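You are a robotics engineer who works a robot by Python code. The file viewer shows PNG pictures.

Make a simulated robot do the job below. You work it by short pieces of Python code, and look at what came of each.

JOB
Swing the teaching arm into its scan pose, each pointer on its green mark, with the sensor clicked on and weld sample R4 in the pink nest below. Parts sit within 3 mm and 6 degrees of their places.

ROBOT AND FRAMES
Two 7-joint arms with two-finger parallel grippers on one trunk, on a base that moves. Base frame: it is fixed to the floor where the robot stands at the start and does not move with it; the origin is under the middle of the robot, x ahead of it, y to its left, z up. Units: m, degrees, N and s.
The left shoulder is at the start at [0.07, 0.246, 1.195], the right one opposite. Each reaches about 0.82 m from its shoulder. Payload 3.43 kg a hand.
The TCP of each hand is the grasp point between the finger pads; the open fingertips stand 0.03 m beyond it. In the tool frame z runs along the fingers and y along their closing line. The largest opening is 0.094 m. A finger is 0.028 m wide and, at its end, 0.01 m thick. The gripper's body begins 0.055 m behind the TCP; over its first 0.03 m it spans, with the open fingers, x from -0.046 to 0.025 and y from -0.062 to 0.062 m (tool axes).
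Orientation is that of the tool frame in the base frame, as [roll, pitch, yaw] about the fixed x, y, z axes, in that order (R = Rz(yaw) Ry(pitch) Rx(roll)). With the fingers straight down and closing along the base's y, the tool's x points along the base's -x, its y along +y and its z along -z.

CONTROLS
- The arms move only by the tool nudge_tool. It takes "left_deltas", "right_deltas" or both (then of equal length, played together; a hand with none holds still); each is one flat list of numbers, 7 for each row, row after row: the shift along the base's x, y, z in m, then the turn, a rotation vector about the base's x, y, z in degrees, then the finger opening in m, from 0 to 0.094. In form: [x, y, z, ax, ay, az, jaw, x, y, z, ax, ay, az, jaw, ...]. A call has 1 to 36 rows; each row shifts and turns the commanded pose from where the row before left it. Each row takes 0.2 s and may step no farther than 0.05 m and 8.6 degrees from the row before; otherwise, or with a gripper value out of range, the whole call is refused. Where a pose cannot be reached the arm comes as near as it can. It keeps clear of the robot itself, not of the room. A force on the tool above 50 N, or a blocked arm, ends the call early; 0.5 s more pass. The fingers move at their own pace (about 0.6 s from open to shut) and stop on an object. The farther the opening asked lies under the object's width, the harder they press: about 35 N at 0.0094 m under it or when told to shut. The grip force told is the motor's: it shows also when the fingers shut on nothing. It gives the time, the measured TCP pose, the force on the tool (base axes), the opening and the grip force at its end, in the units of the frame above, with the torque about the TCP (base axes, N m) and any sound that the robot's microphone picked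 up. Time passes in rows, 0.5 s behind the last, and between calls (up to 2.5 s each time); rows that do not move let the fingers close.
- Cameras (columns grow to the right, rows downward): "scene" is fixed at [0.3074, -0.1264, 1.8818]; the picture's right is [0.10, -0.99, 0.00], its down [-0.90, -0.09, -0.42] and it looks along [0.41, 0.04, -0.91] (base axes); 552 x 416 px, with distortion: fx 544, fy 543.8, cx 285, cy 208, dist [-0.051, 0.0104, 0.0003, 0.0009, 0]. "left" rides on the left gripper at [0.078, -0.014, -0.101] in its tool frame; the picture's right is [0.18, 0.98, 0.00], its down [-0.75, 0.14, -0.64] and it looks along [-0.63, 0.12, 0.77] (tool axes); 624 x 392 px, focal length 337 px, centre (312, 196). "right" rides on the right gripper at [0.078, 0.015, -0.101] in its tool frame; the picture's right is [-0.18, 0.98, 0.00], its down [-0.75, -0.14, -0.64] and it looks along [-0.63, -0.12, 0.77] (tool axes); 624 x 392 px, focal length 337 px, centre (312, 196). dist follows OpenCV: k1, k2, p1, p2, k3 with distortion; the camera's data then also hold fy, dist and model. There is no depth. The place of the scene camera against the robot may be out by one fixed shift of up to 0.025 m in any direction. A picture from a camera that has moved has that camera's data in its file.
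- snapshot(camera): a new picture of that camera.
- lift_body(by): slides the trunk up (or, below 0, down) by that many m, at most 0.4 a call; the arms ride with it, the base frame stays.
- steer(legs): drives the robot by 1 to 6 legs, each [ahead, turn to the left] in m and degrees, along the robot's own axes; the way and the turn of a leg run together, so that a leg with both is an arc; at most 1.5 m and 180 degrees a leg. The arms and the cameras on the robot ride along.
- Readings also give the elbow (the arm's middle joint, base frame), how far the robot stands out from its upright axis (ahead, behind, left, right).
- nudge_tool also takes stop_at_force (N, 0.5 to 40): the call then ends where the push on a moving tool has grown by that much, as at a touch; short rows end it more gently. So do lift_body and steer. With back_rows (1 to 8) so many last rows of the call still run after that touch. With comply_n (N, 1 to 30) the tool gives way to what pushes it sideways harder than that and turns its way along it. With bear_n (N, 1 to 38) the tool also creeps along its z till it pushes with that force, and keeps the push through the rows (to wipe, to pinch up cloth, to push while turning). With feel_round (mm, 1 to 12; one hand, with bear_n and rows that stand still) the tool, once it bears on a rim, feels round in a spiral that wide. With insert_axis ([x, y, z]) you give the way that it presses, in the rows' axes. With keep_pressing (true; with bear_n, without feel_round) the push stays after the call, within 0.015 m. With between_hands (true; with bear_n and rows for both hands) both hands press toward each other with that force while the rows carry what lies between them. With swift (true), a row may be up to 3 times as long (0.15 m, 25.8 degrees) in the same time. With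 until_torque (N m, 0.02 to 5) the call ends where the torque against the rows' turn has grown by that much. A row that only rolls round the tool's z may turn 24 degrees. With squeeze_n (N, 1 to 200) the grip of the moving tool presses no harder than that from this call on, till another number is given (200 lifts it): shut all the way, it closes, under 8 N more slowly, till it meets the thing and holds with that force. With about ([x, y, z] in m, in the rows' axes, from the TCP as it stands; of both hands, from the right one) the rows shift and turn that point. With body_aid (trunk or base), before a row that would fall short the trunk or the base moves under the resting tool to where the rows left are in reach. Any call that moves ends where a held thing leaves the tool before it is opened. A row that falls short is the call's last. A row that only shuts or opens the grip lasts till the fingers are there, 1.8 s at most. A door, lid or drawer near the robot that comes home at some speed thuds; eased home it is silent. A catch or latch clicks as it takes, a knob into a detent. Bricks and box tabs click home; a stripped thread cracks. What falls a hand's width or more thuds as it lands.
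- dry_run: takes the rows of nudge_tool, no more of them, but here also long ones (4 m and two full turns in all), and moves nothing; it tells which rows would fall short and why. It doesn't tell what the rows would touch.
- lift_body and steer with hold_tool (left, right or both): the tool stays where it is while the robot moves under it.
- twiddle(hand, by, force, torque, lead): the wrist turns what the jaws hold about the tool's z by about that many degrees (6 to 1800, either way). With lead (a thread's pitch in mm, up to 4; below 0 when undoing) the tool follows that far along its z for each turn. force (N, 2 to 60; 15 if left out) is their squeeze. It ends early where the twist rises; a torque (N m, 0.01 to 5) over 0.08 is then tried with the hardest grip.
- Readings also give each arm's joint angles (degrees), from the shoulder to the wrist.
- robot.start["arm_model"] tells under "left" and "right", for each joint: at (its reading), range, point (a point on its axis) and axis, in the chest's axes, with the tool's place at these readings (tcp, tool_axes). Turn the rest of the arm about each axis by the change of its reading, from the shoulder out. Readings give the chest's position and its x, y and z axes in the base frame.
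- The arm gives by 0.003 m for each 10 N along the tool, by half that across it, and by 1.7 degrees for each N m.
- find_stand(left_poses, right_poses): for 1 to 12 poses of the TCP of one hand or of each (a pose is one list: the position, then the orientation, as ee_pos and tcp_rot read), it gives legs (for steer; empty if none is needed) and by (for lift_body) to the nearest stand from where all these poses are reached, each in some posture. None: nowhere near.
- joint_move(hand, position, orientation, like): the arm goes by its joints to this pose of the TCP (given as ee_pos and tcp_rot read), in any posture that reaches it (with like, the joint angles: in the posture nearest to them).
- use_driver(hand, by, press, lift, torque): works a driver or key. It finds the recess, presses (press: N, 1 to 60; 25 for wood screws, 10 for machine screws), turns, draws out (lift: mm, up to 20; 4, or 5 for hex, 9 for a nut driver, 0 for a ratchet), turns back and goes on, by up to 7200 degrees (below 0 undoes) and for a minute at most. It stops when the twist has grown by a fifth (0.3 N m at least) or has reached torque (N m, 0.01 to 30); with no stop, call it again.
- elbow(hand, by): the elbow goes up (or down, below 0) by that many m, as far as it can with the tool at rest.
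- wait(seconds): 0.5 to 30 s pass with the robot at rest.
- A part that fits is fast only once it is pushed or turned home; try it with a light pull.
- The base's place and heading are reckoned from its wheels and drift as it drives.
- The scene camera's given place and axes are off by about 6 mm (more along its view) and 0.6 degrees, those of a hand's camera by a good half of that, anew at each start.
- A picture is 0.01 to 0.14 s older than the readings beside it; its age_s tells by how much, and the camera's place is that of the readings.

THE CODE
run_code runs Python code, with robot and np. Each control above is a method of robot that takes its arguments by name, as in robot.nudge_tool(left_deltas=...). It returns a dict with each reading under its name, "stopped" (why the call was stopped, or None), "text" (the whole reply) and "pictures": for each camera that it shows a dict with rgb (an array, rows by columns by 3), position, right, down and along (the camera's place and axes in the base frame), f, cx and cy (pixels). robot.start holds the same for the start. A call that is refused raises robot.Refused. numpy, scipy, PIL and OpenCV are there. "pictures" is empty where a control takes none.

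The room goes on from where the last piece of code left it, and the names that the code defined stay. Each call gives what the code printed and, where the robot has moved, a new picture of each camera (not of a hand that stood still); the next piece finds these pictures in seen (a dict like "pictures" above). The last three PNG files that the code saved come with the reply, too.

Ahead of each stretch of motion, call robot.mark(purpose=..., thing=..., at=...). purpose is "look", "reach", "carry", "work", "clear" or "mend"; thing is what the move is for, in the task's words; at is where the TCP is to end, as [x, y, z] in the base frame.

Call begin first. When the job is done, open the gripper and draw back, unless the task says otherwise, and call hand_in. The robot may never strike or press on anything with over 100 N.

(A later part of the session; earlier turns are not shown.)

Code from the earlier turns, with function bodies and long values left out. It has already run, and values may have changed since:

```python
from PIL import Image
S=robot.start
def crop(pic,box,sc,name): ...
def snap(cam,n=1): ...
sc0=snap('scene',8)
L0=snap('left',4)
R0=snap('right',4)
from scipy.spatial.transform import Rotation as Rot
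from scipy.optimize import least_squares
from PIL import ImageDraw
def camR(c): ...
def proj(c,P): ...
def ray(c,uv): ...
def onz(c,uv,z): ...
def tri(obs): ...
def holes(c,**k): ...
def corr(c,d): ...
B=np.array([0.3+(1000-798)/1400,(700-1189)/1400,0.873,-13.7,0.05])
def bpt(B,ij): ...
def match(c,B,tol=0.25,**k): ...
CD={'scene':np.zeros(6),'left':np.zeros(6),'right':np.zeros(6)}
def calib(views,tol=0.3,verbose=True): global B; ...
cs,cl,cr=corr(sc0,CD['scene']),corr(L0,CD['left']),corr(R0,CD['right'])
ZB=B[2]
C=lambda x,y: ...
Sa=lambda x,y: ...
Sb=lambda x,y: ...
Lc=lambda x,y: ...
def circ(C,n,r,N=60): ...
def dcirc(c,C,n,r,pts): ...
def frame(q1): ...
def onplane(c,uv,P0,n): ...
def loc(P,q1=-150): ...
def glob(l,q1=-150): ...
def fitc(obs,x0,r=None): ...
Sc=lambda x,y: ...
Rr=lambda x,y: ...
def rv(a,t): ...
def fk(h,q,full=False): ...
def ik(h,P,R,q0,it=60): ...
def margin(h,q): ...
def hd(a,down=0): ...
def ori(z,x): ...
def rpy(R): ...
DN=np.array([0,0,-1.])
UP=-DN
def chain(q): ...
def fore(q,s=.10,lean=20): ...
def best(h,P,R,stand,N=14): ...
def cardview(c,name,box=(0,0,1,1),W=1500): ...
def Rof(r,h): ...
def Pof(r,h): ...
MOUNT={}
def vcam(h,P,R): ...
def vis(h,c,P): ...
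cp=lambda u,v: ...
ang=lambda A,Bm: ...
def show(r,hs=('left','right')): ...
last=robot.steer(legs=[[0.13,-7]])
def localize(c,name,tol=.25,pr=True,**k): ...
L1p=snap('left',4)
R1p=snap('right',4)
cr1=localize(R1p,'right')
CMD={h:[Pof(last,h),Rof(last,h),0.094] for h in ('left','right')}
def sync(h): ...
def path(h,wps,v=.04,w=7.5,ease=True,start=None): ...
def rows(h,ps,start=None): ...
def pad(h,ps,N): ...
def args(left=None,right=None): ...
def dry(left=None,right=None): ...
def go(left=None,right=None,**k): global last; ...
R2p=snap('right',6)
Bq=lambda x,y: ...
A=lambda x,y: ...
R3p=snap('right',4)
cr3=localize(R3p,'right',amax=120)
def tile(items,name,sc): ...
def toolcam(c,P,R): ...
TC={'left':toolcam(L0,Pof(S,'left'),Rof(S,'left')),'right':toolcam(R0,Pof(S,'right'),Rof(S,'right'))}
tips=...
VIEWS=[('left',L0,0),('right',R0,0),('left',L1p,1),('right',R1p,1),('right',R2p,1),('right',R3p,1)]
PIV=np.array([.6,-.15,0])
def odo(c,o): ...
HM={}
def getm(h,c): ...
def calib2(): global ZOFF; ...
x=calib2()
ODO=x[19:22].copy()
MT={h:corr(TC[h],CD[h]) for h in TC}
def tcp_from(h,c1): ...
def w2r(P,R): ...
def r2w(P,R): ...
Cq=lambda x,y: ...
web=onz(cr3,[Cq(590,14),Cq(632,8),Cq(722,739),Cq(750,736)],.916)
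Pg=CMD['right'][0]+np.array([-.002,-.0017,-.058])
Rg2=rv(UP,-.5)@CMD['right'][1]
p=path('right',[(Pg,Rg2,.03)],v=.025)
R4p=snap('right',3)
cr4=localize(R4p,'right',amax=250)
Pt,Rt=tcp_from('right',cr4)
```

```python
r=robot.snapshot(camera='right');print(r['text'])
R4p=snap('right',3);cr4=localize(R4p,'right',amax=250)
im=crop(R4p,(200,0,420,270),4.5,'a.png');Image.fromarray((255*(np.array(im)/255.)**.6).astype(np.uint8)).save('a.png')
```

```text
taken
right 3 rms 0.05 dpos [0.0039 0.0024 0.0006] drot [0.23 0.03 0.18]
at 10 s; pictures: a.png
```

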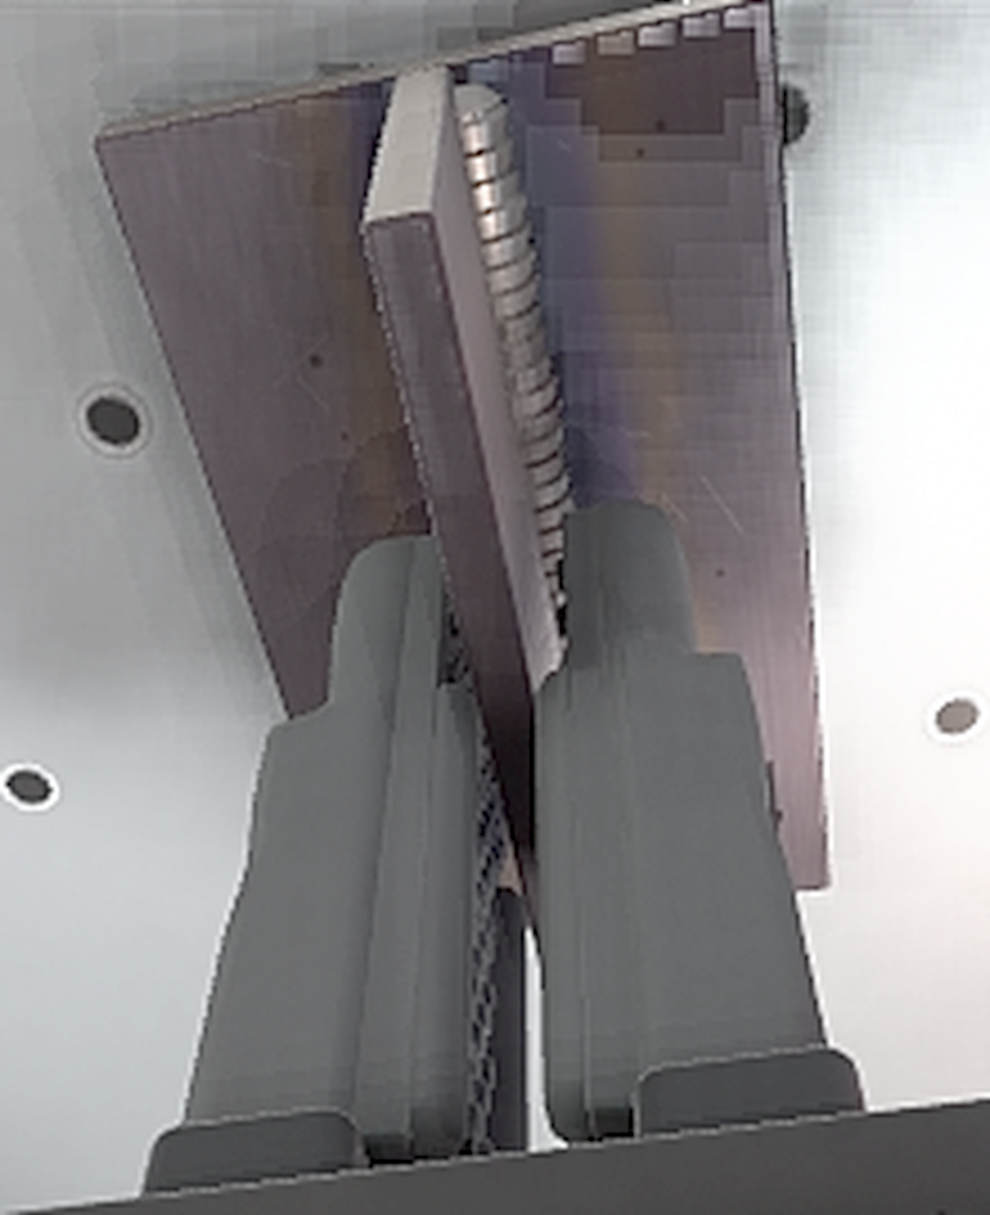

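```python
Cq=lambda x,y:(200+x/4.5,y/4.5)
print(onz(cr4,[Cq(95,142),Cq(770,3),Cq(828,887)],ZB+.0035),onz(cr4,[Cq(365,226),Cq(433,216)],.916))
Pn,Rn=w2r([.5557,-.2136,.943],ori(DN,hd(-118.8)))
P0,R0_=CMD['right'][:2]
p=path('right',[(P0+[-.004,-.001,.03],R0_,0),((P0+Pn)/2+[0,0,.03],rv(UP,-25)@R0_,0),(Pn,Rn,0)],v=.03,w=7)
robot.mark(purpose='carry',thing='weld sample R4',at=[.554,-.2165,.92])
go(right=p)
R5p=snap('right',3);cr5=localize(R5p,'right',amax=250);Pt,Rt=tcp_from('right',cr5);print(Pt,rpy(Rt))
im=crop(R5p,(170,0,450,270),4.5,'a.png')
```

```text
[[ 0.7513 -0.2004  0.8754]
 [ 0.6947 -0.2187  0.8754]
 [ 0.6637 -0.124   0.8754]] [[ 0.7251 -0.2093  0.916 ]
 [ 0.7207 -0.2105  0.916 ]]
right err [ 0.0001 -0.0004  0.0036] [ 0.09 -0.05  0.08]
t 12.4 stopped None base [0.1339, -0.0096, -7.2] chest [0.1309, -0.0089, 1.1968]
right [0.5534, -0.2168, 0.9466] [180.0, 0.1, -119.0] F [0.0, 0.9, -3.2] T [0.04, 0.0, -0.01] w 0.0091 35.4 q [112.4, 41.9, 55.2, 114.2, -59.8, -77.8, 19.2]
["right joints allow a turn about the tool's z of: [230.0, -200.0]"]
right 14 rms 0.14 dpos [0.0033 0.0025 0.0005] drot [0.05 0.   0.35]
[ 0.5562 -0.2129  0.9457] [ 179.8209    0.0954 -118.7938]
at 12 s; pictures: scene, right, a.png
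```

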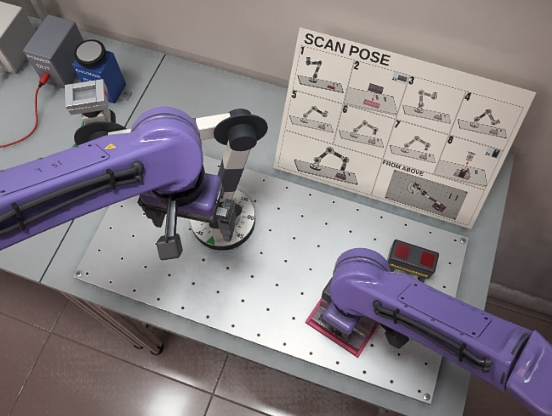

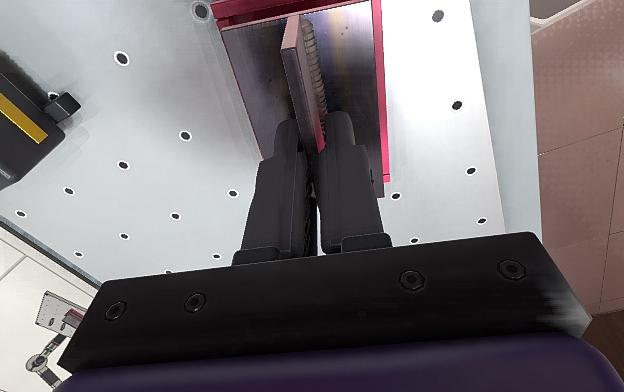

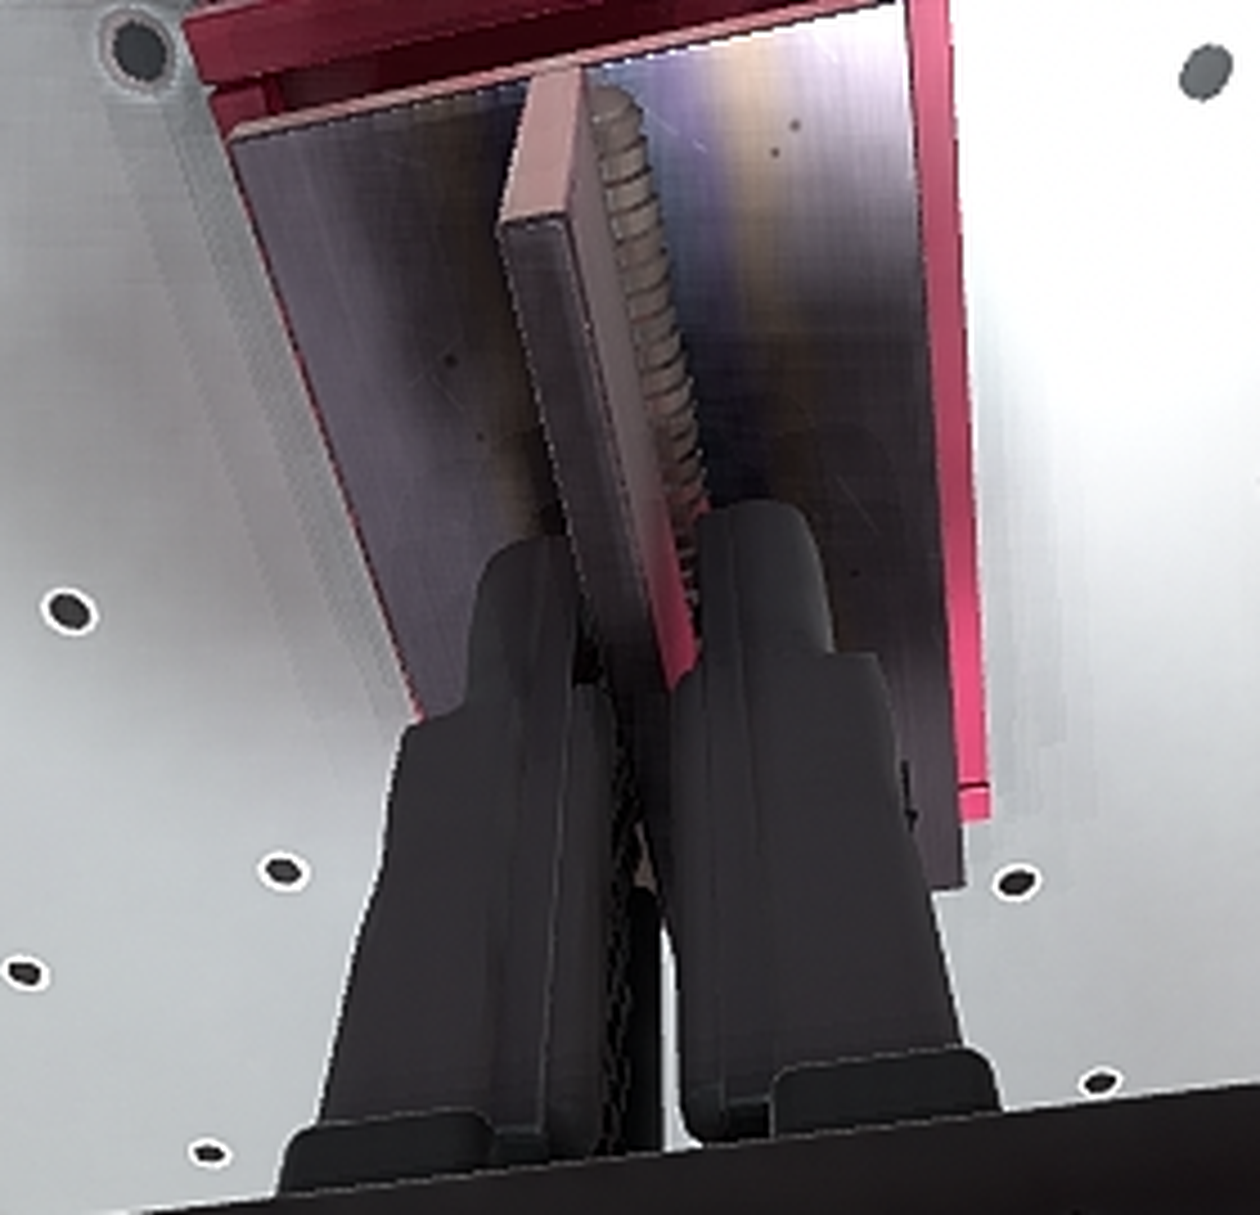

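```python
Cq=lambda x,y:(170+x/4.5,y/4.5)
eN,nN=frame(-15);NC=np.array([.5557,-.2136,0])
def nl(P): d=np.atleast_2d(P)-NC;return np.c_[d@eN,d@nN,d[:,2]]
print('sample',nl(onz(cr5,[Cq(230,142),Cq(905,3),Cq(963,887)],.9034)))
print('nest rim',nl(onz(cr5,[Cq(200,85),Cq(990,820),Cq(987,787),Cq(948,0)],.884)),nl(onz(cr5,[Cq(183,18)],ZB)))
def overlay(c,lines,box,sc,name,gam=1):
    im=Image.fromarray((255*(c['rgb']/255.)**gam).astype(np.uint8)).crop(box);im=im.resize((int(im.width*sc),int(im.height*sc)),Image.BICUBIC);D=ImageDraw.Draw(im)
    for Ls in lines:
        col='cyan'
        if isinstance(Ls,tuple): Ls,col=Ls
        Ls=np.array(Ls)
        if ((Ls-c['position'])@c['along']).min()<.01: continue
        q=(proj(c,Ls)-box[:2])*sc;D.line([tuple(a) for a in q],fill=col,width=1)
    im.save(name)
def rect(C,u,v,a,b): return np.array([C+s*a*u+t*b*v for s,t in ((1,1),(1,-1),(-1,-1),(-1,1),(1,1))])
Ls=[rect(NC+[0,0,.884],eN,nN,.056,.036),(rect(NC+[0,0,.884],eN,nN,.051,.031),'yellow'),(rect(NC+[0,0,ZB],eN,nN,.056,.036),'blue')]
overlay(cr1,Ls,(350,45,490,135),10,'a.png');overlay(cr3,Ls,(460,0,624,150),7,'b.png')
```

```text
sample [[ 0.0498 -0.03    0.9034]
 [ 0.0496  0.0296  0.9034]
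 [-0.0498  0.0297  0.9034]]
nest rim [[ 0.0513 -0.0369  0.884 ]
 [-0.0555  0.0361  0.884 ]
 [-0.0498  0.0359  0.884 ]
 [ 0.0451  0.0358  0.884 ]] [[ 0.0554 -0.04    0.8719]]
at 12 s; pictures: a.png, b.png
```

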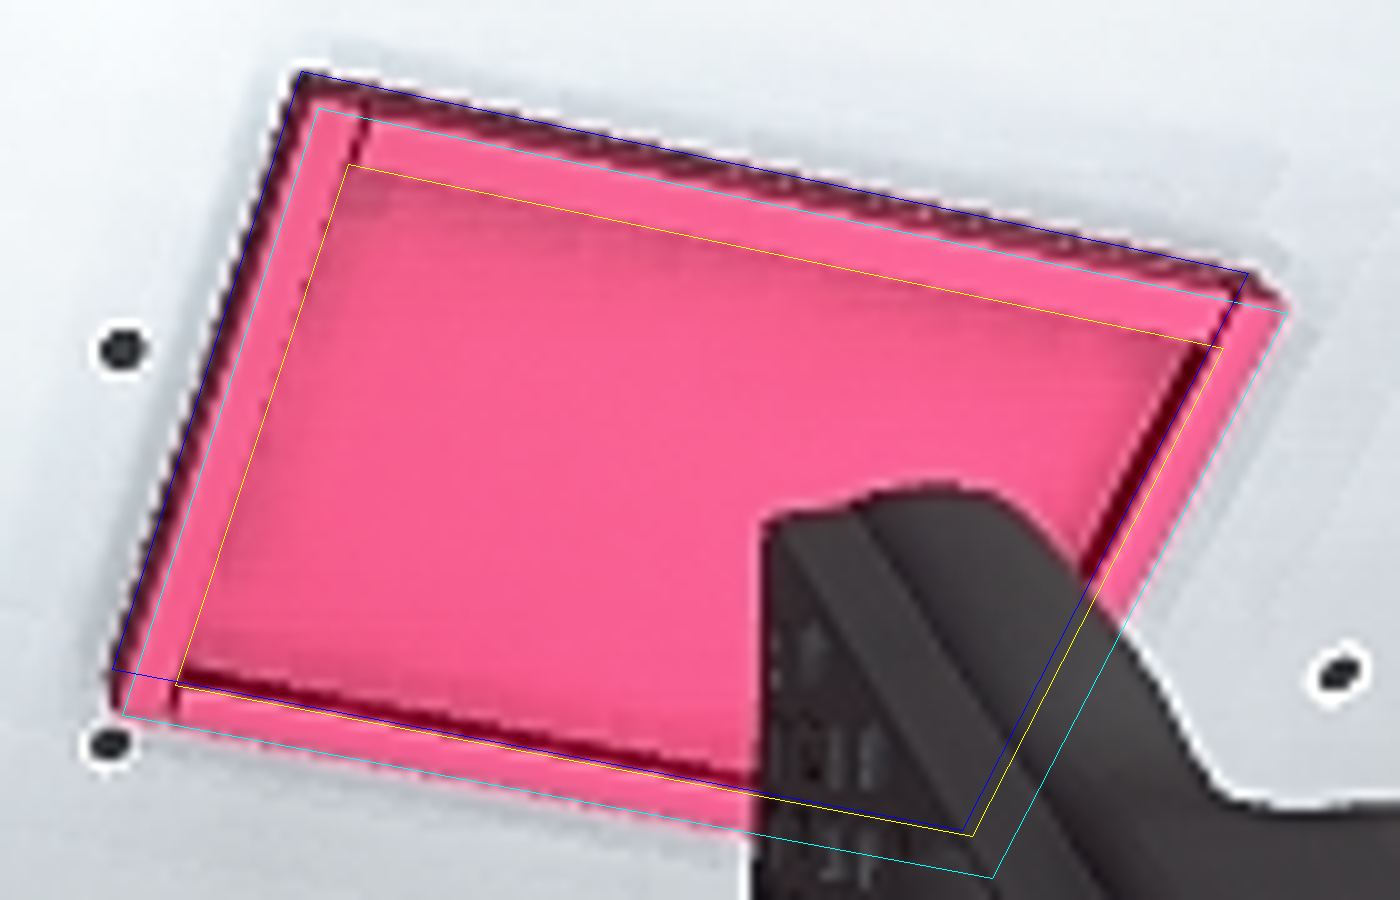

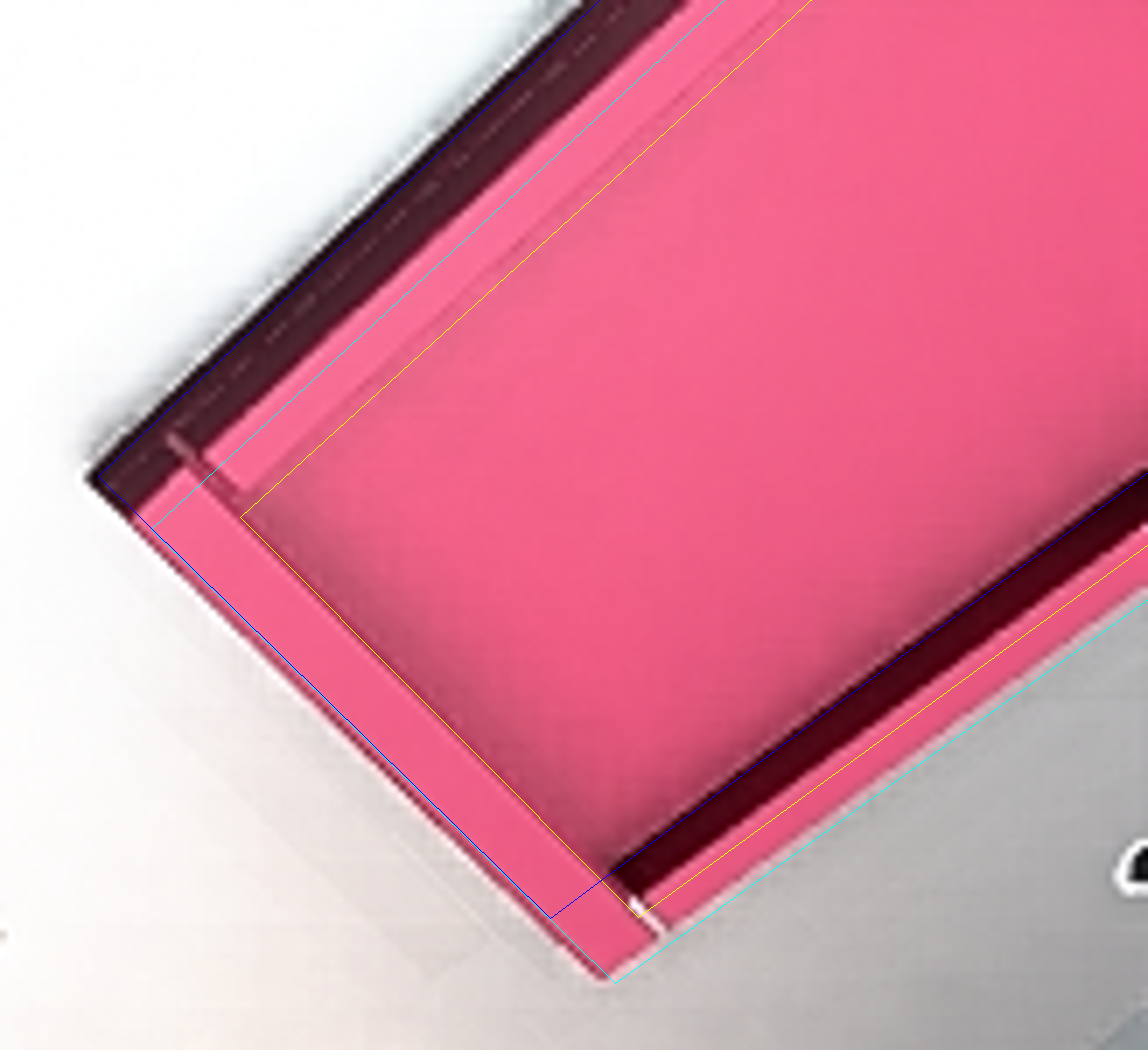

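```python
P0,R0_=CMD['right'][:2]
go(right=[(P0-[0,0,d],R0_,0) for d in (.005,.010,.015,.019,.022,.024,.026,.028,.030)],stop_at_force=4)
R6p=snap('right',3);cr6=localize(R6p,'right',amax=250);Pt,Rt=tcp_from('right',cr6);print(Pt,rpy(Rt))
im=crop(R6p,(170,0,450,270),4.5,'a.png')
```

```text
right err [-0.0012 -0.0001  0.0111] [ 0.13 -0.18 -0.02]
t 14.2 stopped stopped in row 6 (right hand): the force on the tool changed by as much as was asked; the commanded pose now lies on the row's line, as far along as the tool got base [0.1339, -0.0096, -7.2] chest [0.1309, -0.0091, 1.1967]
right [0.5521, -0.2165, 0.9241] [-179.9, 0.2, -119.1] F [1.2, 0.1, -1.5] T [-0.06, 0.0, -0.01] w 0.0091 35.3 q [110.2, 40.6, 53.7, 113.3, -63.3, -74.5, 19.0]
["right joints allow a turn about the tool's z of: [230.0, -200.0]", "stopped in row 6 (right hand): the force on the tool changed by as much as was asked; the commanded pose now lies on the row's line, as far along as the tool got"]
right 6 rms 0.07 dpos [ 0.0035  0.0014 -0.0008] drot [ 0.02 -0.11  0.14]
[ 0.5564 -0.2119  0.9228] [ 179.9377    0.1359 -118.8834]
at 14 s; pictures: scene, right, a.png
```

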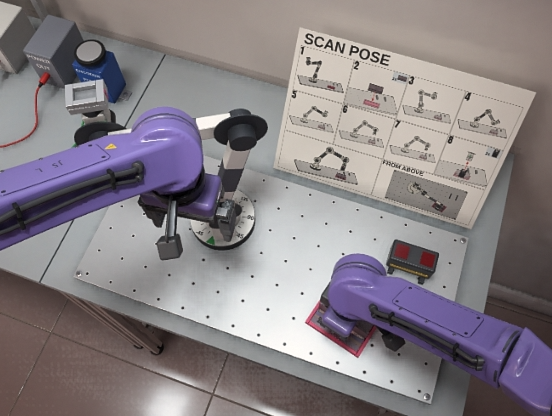

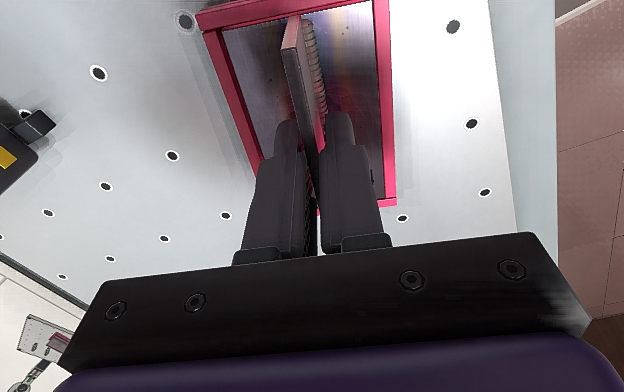

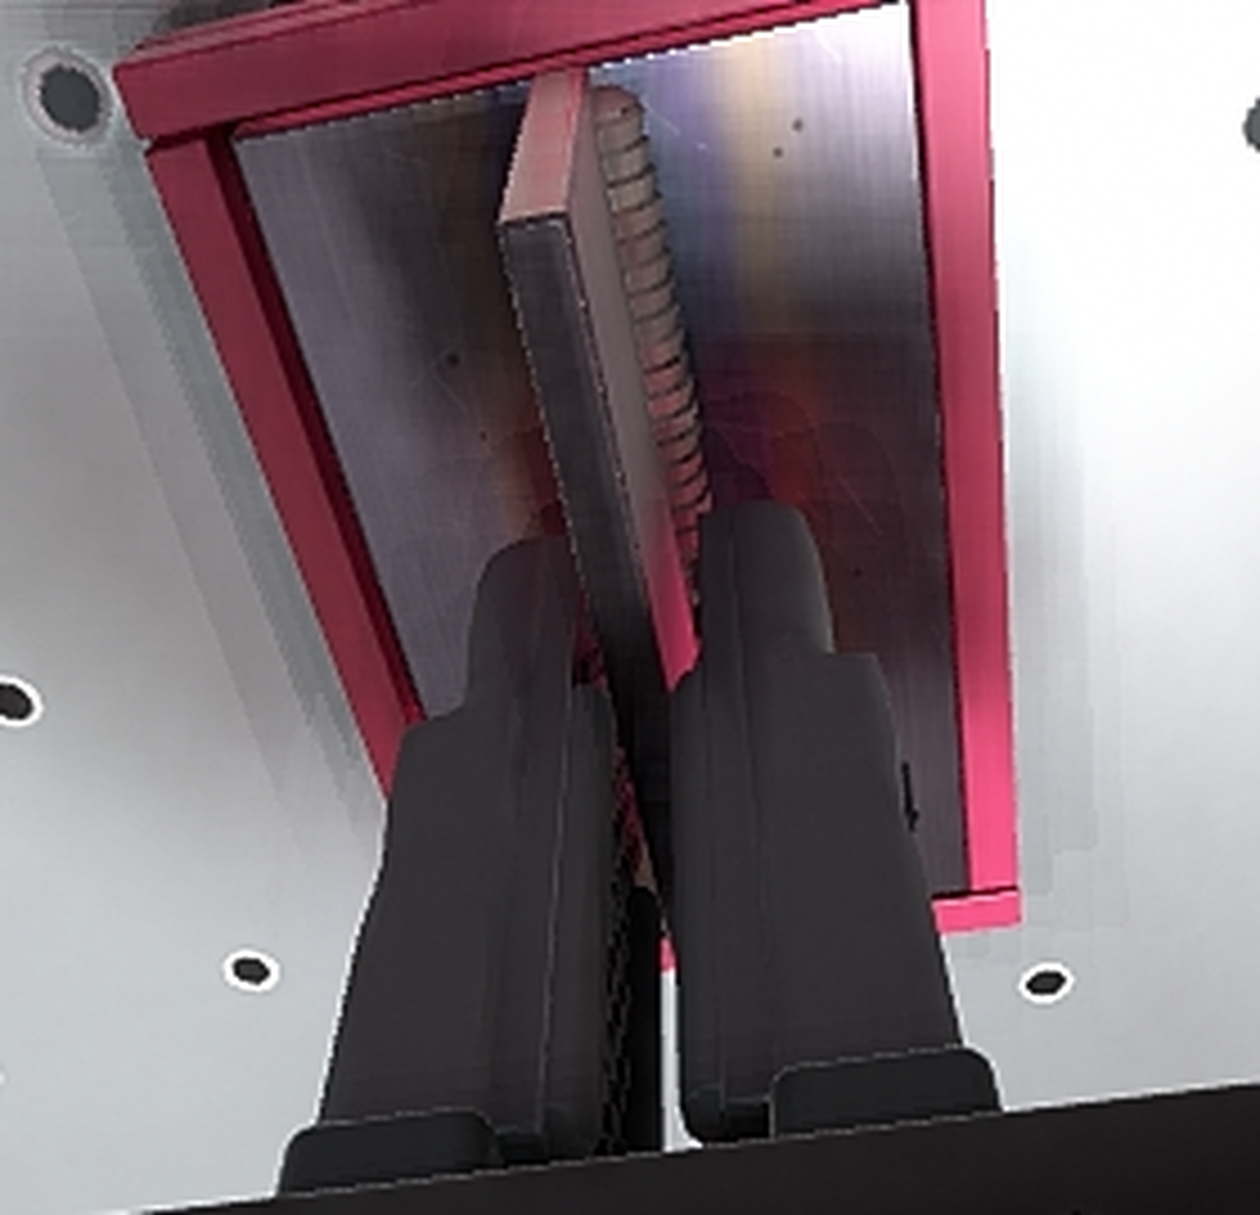

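```python
SC=np.array([.679,-.335,.92])
P0,R0_=CMD['right'][:2]
Rp=ori(hd(76.2,10),UP)
def seq(sign,tilt=10):
    Rp=ori(hd(76.2,tilt),UP);o=[(P0+[0,0,.06],R0_,.04),(np.array([.6,-.38,1.0]),ori(hd(76.2,60),UP),.07),(SC-.08*Rp[:,2],Rp,.07),(SC,Rp,.07),(SC+[0,0,.1],Rp,0)]
    for f in np.linspace(0,1,7)[1:]:
        h_=76.2-105*f;R=rv(hd(h_),sign*180*f)@ori(hd(h_,tilt),UP)
        P=(1-f)*(SC+[0,0,.1])+f*np.array([.5557,-.2136,.97]);o.append((P,R,0))
    o.append((np.array([.5557,-.2136,1.0]),R,0));return o
for sgn in (1,-1): print(sgn);dry(right=seq(sgn))
```

```text
1
dry 0 12 every row is in reach
-1
dry 0 12 right hand would fall short: row 10, 11, 12 (row 10: joint 5, 7 at its end (1 is at the shoulder); short by 0.013 m and 16.0 degrees; another posture of the arm reaches the last pose; with body_aid the robot looks for a place from which the rows are in reach)
at 14 s; pictures: scene
```

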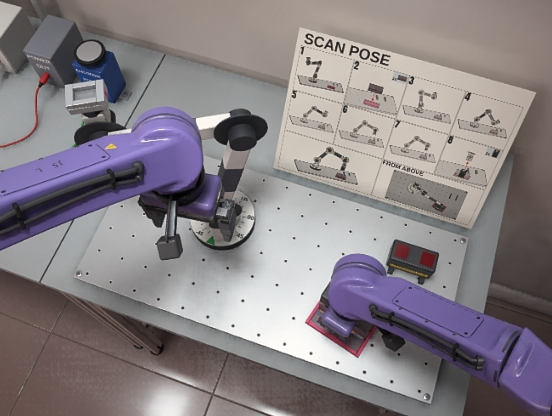

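```python
def fore(q,s=.11,lean=18,h=.004,nn=.013):
    c=chain(q);up=np.cross(c['n'],c['d2']);up*=np.sign(up[2]);l=np.radians(lean);P=c['E']+s*c['d2']+nn*c['n']+h*up
    return P,ori(-up*np.cos(l)+c['d2']*np.sin(l),c['d2'])
def wristgrip(q,sgn=-1,h=.045,nn=.06):
    c=chain(q);return c['W']+h*c['d3']+nn*c['n'],ori(-c['n'],sgn*c['d3'])
P,R=fore([-150,-15,105,-90]);Ls={'hover':(P-.06*R[:,2],R)}
for i,q in enumerate(([-150,-15,105,-90],[-80,-15,105,-90],[-15,-15,105,-90],[-15,30,75,-90])): Ls['fore%d'%i]=fore(q)
for sg in (-1,1):
    for q4 in (-90,-10,75): Ls['w%d_%d'%(sg,q4)]=wristgrip([-15,30,75,q4],sg)
for z in (1.195,1.255):
    print(z)
    for k,(P,R) in Ls.items():
        b=best('left',P,R,[.134,-.009,-7.2,z]);print('  ',k,None if b is None else (round(b[0]),b[1].round()))
```

```text
1.195
   hover (16, array([ 131.,   -7.,   25.,   35.,   26., -140.,    4.]))
   fore0 (32, array([ 127.,    9.,   50.,   54.,   -5., -131.,   11.]))
   fore1 (34, array([ 129.,   13.,   50.,   59.,   14., -130.,   83.]))
   fore2 (38, array([ 131.,   15.,   50.,   65.,    5., -100.,  132.]))
   fore3 (16, array([125.,  -4.,  64.,  65., -14., -98., 156.]))
   w-1_-90 (23, array([ 103.,    0.,   77.,  117., -136., -114.,  129.]))
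   w-1_-10 (16, array([ 93.,  -7.,  75., 110., -40., 117., 151.]))
   w-1_75 (29, array([ 57.,   7.,  89., 115., -62., 100.,  50.]))
   w1_-90 (15, array([ 127.,   -8.,   67.,  117., -123., -105.,  -33.]))
   w1_-10 (20, array([ 72.,  -3.,  85., 110., -55., 112., -44.]))
   w1_75 (18, array([  97.,   -2.,   65.,  115., -144., -116.,  154.]))
1.255
   hover (28, array([ 125.,    5.,   50.,   49.,   -3., -133.,   11.]))
   fore0 (37, array([ 121.,   14.,   55.,   61.,  -17., -124.,   12.]))
   fore1 (41, array([ 122.,   18.,   56.,   66.,    0., -121.,   82.]))
   fore2 (41, array([125.,  19.,  53.,  71.,  -6., -92., 131.]))
   fore3 (18, array([123.,  -5.,  59.,  70., -18., -87., 152.]))
   w-1_-90 (8, array([  81.,    2.,   79.,  115., -156., -113.,  119.]))
   w-1_-10 (17, array([ 80.,  -6.,  72., 106., -52., 115., 150.]))
   w-1_75 (32, array([ 42.,   9.,  92., 109., -71.,  89.,  55.]))
   w1_-90 (19, array([102.,  -4.,  68., 115., -34., 115.,  63.]))
   w1_-10 (7, array([ 103.,  -16.,   61.,  106., -133., -117., -111.]))
   w1_75 (10, array([  93.,   -7.,   57.,  109., -147., -117.,  162.]))
at 14 s; pictures: none, as the robot has not moved
```

```python
W=lambda PR,j:(*w2r(*PR),j)
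P,R=fore([-150,-15,105,-90])
lseq=[(np.array([.63,.045,1.255]),ori(DN,hd(150)),.07),W((P-.06*R[:,2],R),.06),W((P,R),.06)]
for q in ([-105,-15,105,-90],[-60,-15,105,-90],[-15,-15,105,-90],[-15,10,90,-90],[-15,30,75,-90]): lseq.append(W(fore(q),0))
P,R=fore([-15,30,75,-90]);lseq.append(W((P-.06*R[:,2],R),.06))
P,R=wristgrip([-15,30,75,-90]);lseq+= [W((P-.07*R[:,2]+[0,0,.03],R),.06),W((P,R),.06)]
for q4 in (-35,20,75): lseq.append(W(wristgrip([-15,30,75,q4]),0))
dry(left=lseq)
c=chain([-15,30,75,-90]);Ps=c['W']+.04*c['n']+.13*c['d3'];print(Ps)
for xs,xi in ((-103.8,-118.8),(76.2,61.2)):
    Ri=ori(-c['d3'],hd(xi))
    rseq=[(P0+[0,0,.06],R0_,.04),(np.array([.679,-.335,1.0]),ori(DN,hd(xs)),.07),(np.array([.679,-.335,.935]),ori(DN,hd(xs)),.07),(np.array([.64,-.34,1.2]),ori(DN,hd(xs)),0),(Ps+.04*c['d3'],Ri,0),(Ps,Ri,0),(Ps,rv(c['d3'],90)@Ri,0)]
    dry(right=rseq)
```

```text
dry 14 0 left hand would fall short: row 11, 12, 13, 14 (row 11: the arm would meet the robot's body; short by 0.06 m and 0.0 degrees; another posture of the arm reaches the last pose; with body_aid the robot looks for a place from which the rows are in reach)
[ 0.542  -0.2447  1.2412]
dry 0 7 every row is in reach
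dry 0 7 right hand would fall short: row 5 (row 5: joint 1, 7 at its end (1 is at the shoulder); short by 0.01 m and 1.0 degrees; another posture of the arm reaches the last pose; with body_aid the robot looks for a place from which the rows are in reach)
at 14 s; pictures: scene
```

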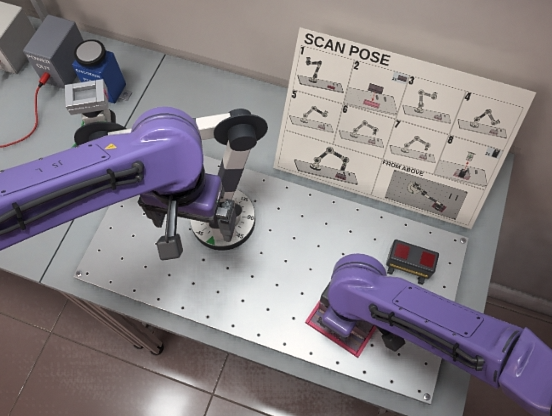

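```python
P0,R0_=CMD['right'][:2]
robot.mark(purpose='clear',thing='weld sample R4',at=(P0+[0,0,.06]).tolist())
go(right=[(P0,R0_,.035),(P0+[0,0,.004],R0_,.04)])
Pr,Rr_=w2r([.679,-.335,1.0],ori(DN,hd(-103.8)))
pr=path('right',[(P0+[0,0,.06],R0_,.045),((P0+Pr)/2+[0,0,.045],ori(DN,hd(-111)),.06),(Pr,Rr_,.07)],v=.03)
P,R=fore([-150,-15,105,-90]);Ph,Rh=w2r(P-.062*R[:,2],R)
pl=path('left',[([.632,.04,1.235],ori(DN,hd(150)),.08),([.69,.062,1.268],ori(hd(106,80),hd(122)),.07),(Ph,Rh,.065)],v=.03)
dry(left=pl,right=pr)
robot.mark(purpose='reach',thing='teaching arm',at=w2r(P,R)[0].tolist())
go(left=pl,right=pr)
print(last['right_elbow'],last['left_elbow'])
```

```text
right err [ 0.0005 -0.0005  0.001 ] [0. 0. 0.]
t 15.3 stopped None base [0.1339, -0.0096, -7.2] chest [0.129, -0.0073, 1.1958]
right [0.5526, -0.217, 0.9291] [-179.9, 0.2, -119.1] F [-0.1, 0.1, -0.3] T [-0.02, 0.0, 0.05] w 0.0403 0.1 q [110.9, 40.9, 53.7, 113.6, -62.6, -74.9, 19.0]
["right joints allow a turn about the tool's z of: [230.0, -200.0]"]
dry 11 9 every row is in reach
left err [-0.001   0.0011 -0.0003] [-0.37  0.19 -0.05]
right err [-0.0021 -0.0021  0.0011] [ 0.    0.41 -0.12]
t 18.4 stopped None base [0.1339, -0.0096, -7.2] chest [0.1294, -0.0076, 1.1957]
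left [0.7402, 0.0648, 1.2521] [-179.7, -17.7, 105.8] F [0.6, 0.5, -0.5] T [0.0, 0.01, 0.05] w 0.0653 0.1 q [125.6, -1.8, 46.0, 32.1, 13.6, -150.2, 15.9]
right [0.6739, -0.3405, 1.0011] [179.6, -0.1, -104.2] F [0.0, -0.7, -1.2] T [0.01, -0.01, -0.01] w 0.0696 0.1 q [109.3, 41.8, 60.9, 81.3, -45.5, -92.2, -21.7]
["left joints allow a turn about the tool's z of: [200.0, -180.0]", "right joints allow a turn about the tool's z of: [250.0, -160.0]"]
[0.3693, -0.4593, 1.2602] [0.4729, 0.1683, 1.3481]
at 18 s; pictures: scene, right, left
```

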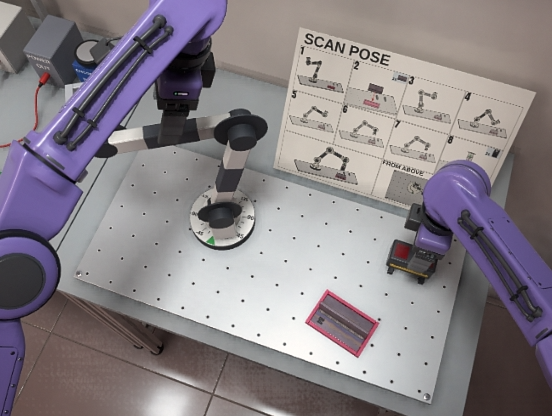

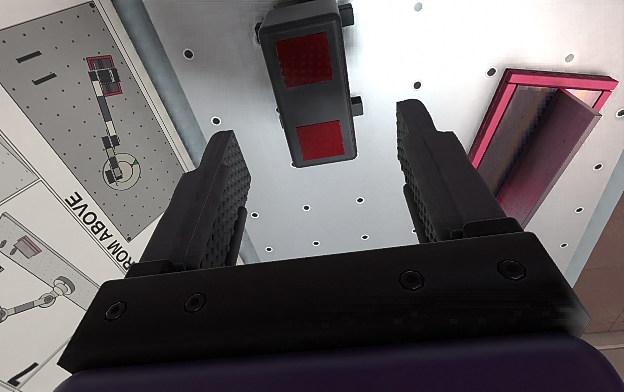

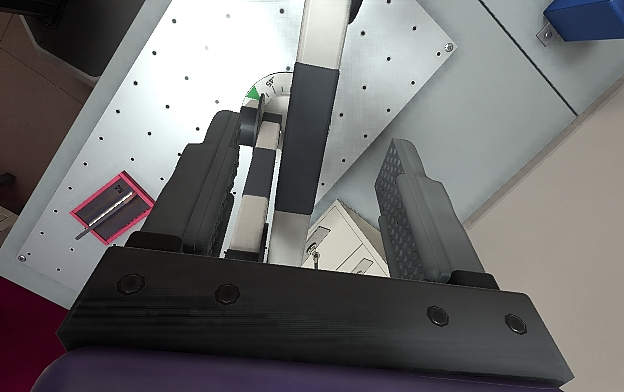

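```python
L2p=snap('left',4);R7p=snap('right',4);cl2=localize(L2p,'left');cr7=localize(R7p,'right',amax=250)
crop(L2p,(215,0,395,280),4.5,'a.png');crop(R7p,(60,40,160,200),8,'b.png');crop(sc0,(125,105,215,160),14,'c.png')
```

```text
left 29 rms 0.07 dpos [0.0015 0.0056 0.0017] drot [0.03 0.06 0.17]
right 13 rms 0.09 dpos [ 0.0037  0.0025 -0.0003] drot [0.02 0.08 0.16]
at 18 s; pictures: a.png, b.png, c.png
```

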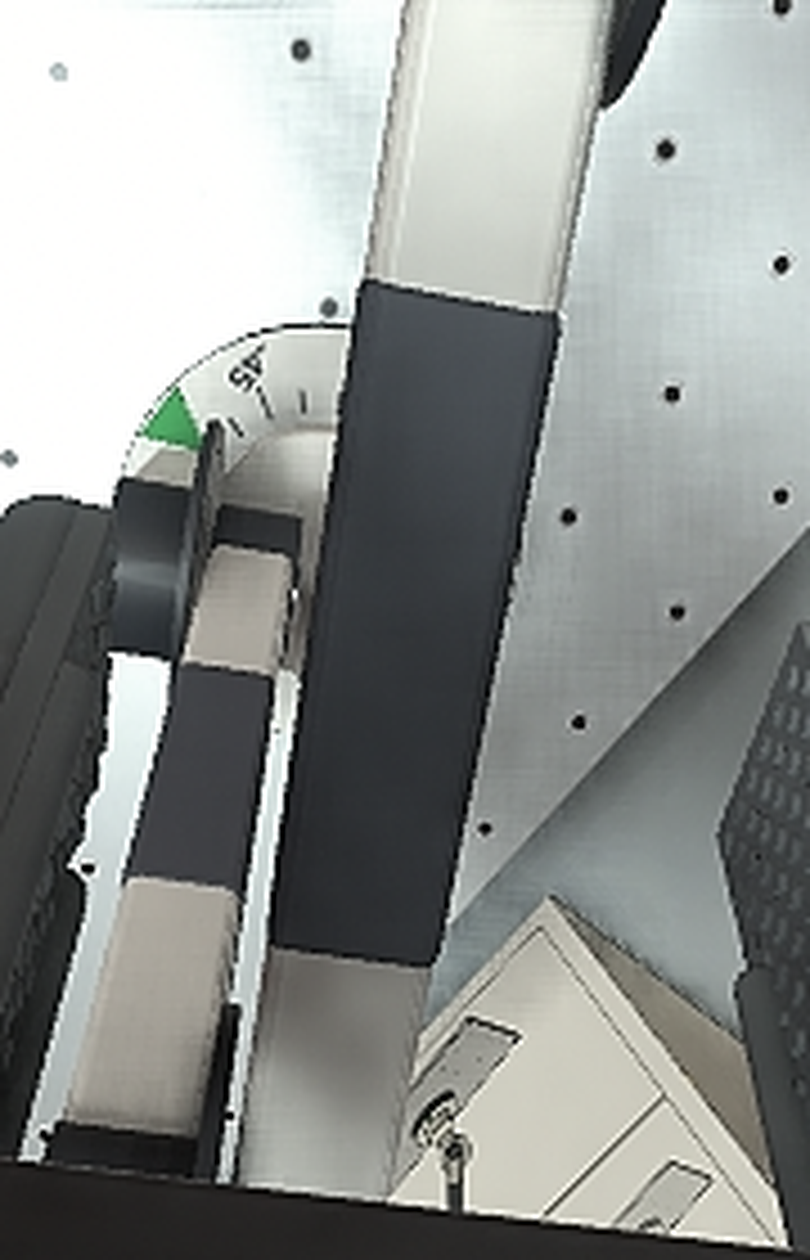

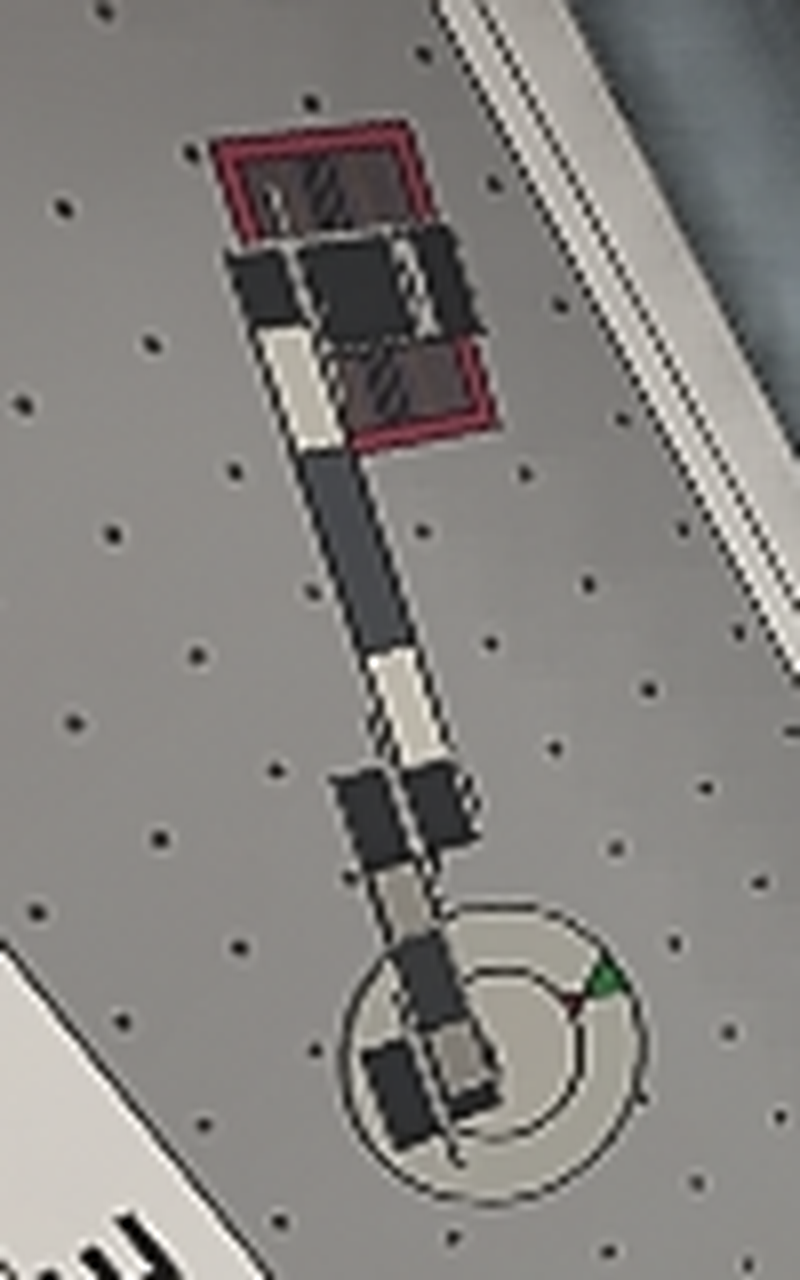

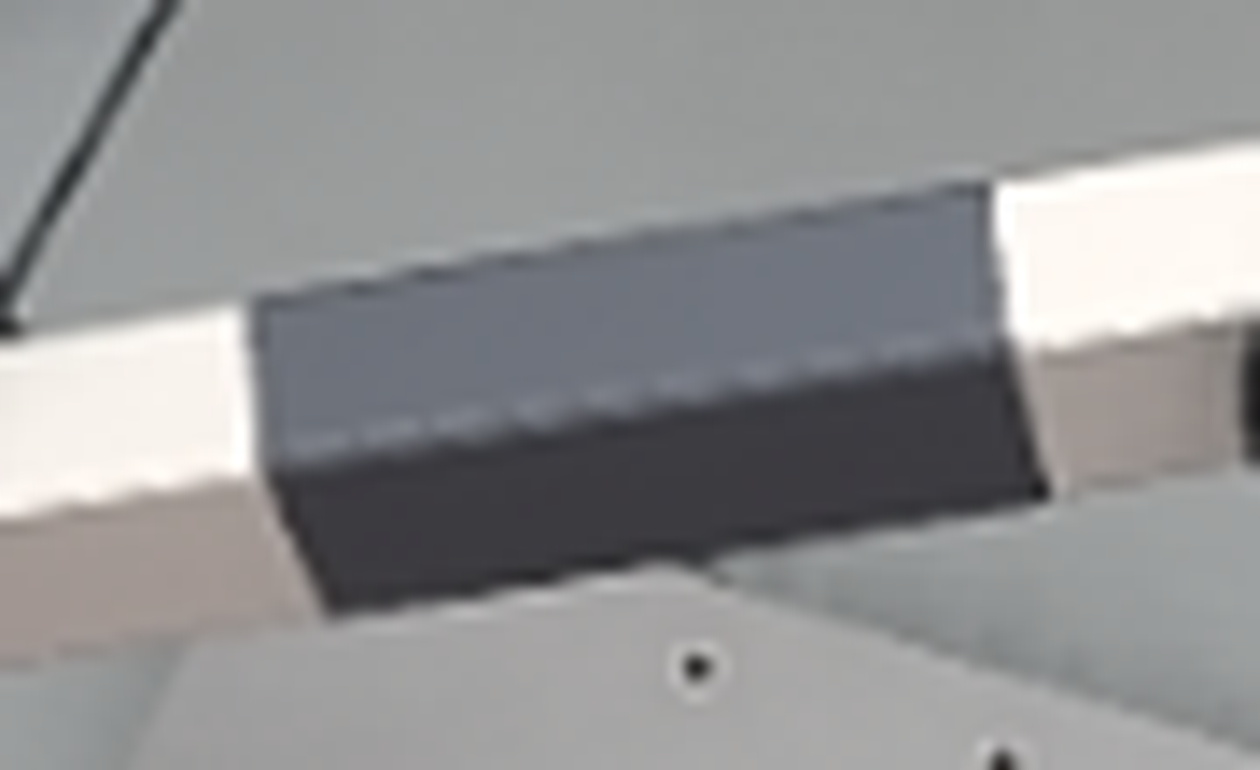

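```python
La=lambda x,y:(215+x/4.5,y/4.5);Sq=lambda x,y:(125+x/14,105+y/14)
for nme,a,b in (('outer near',(362,280),(265,468)),('outer far',(559,315),(247,300)),('inner near',(270,945),(1010,352)),('inner far',(436,968),(990,180))):
    P,er=tri([(cl2,La(*a)),(cs,Sq(*b))]);print(nme,loc(P),er)
print('bottom',loc(onplane(cs,[Sq(330,620),Sq(1052,497)],glob([0,0.002,0]),frame(-150)[1])))
ps=[Sb(38,930),Sb(300,1172),Sb(555,930),Sb(100,1085),Sb(480,1105),Sb(130,760),Sb(500,780)]
crop(L1p,(245,62,370,185),9,'a.png');crop(R1p,(550,115,624,225),9,'b.png')
```

```text
outer near [[ 0.081  -0.0006  0.3321]] [array([0. , 0.3]), array([-0.1,  0. ])]
outer far [[0.0813 0.0205 0.3314]] [array([0., 0.]), array([-0.,  0.])]
inner near [[ 0.0041 -0.0004  0.3317]] [array([-0.5, -0.9]), array([ 0.2, -0.3])]
inner far [[0.0039 0.0206 0.3319]] [array([-0.3, -0.4]), array([ 0.1, -0.2])]
bottom [[0.0817 0.002  0.2979]
 [0.0044 0.002  0.299 ]]
at 18 s; pictures: a.png, b.png
```

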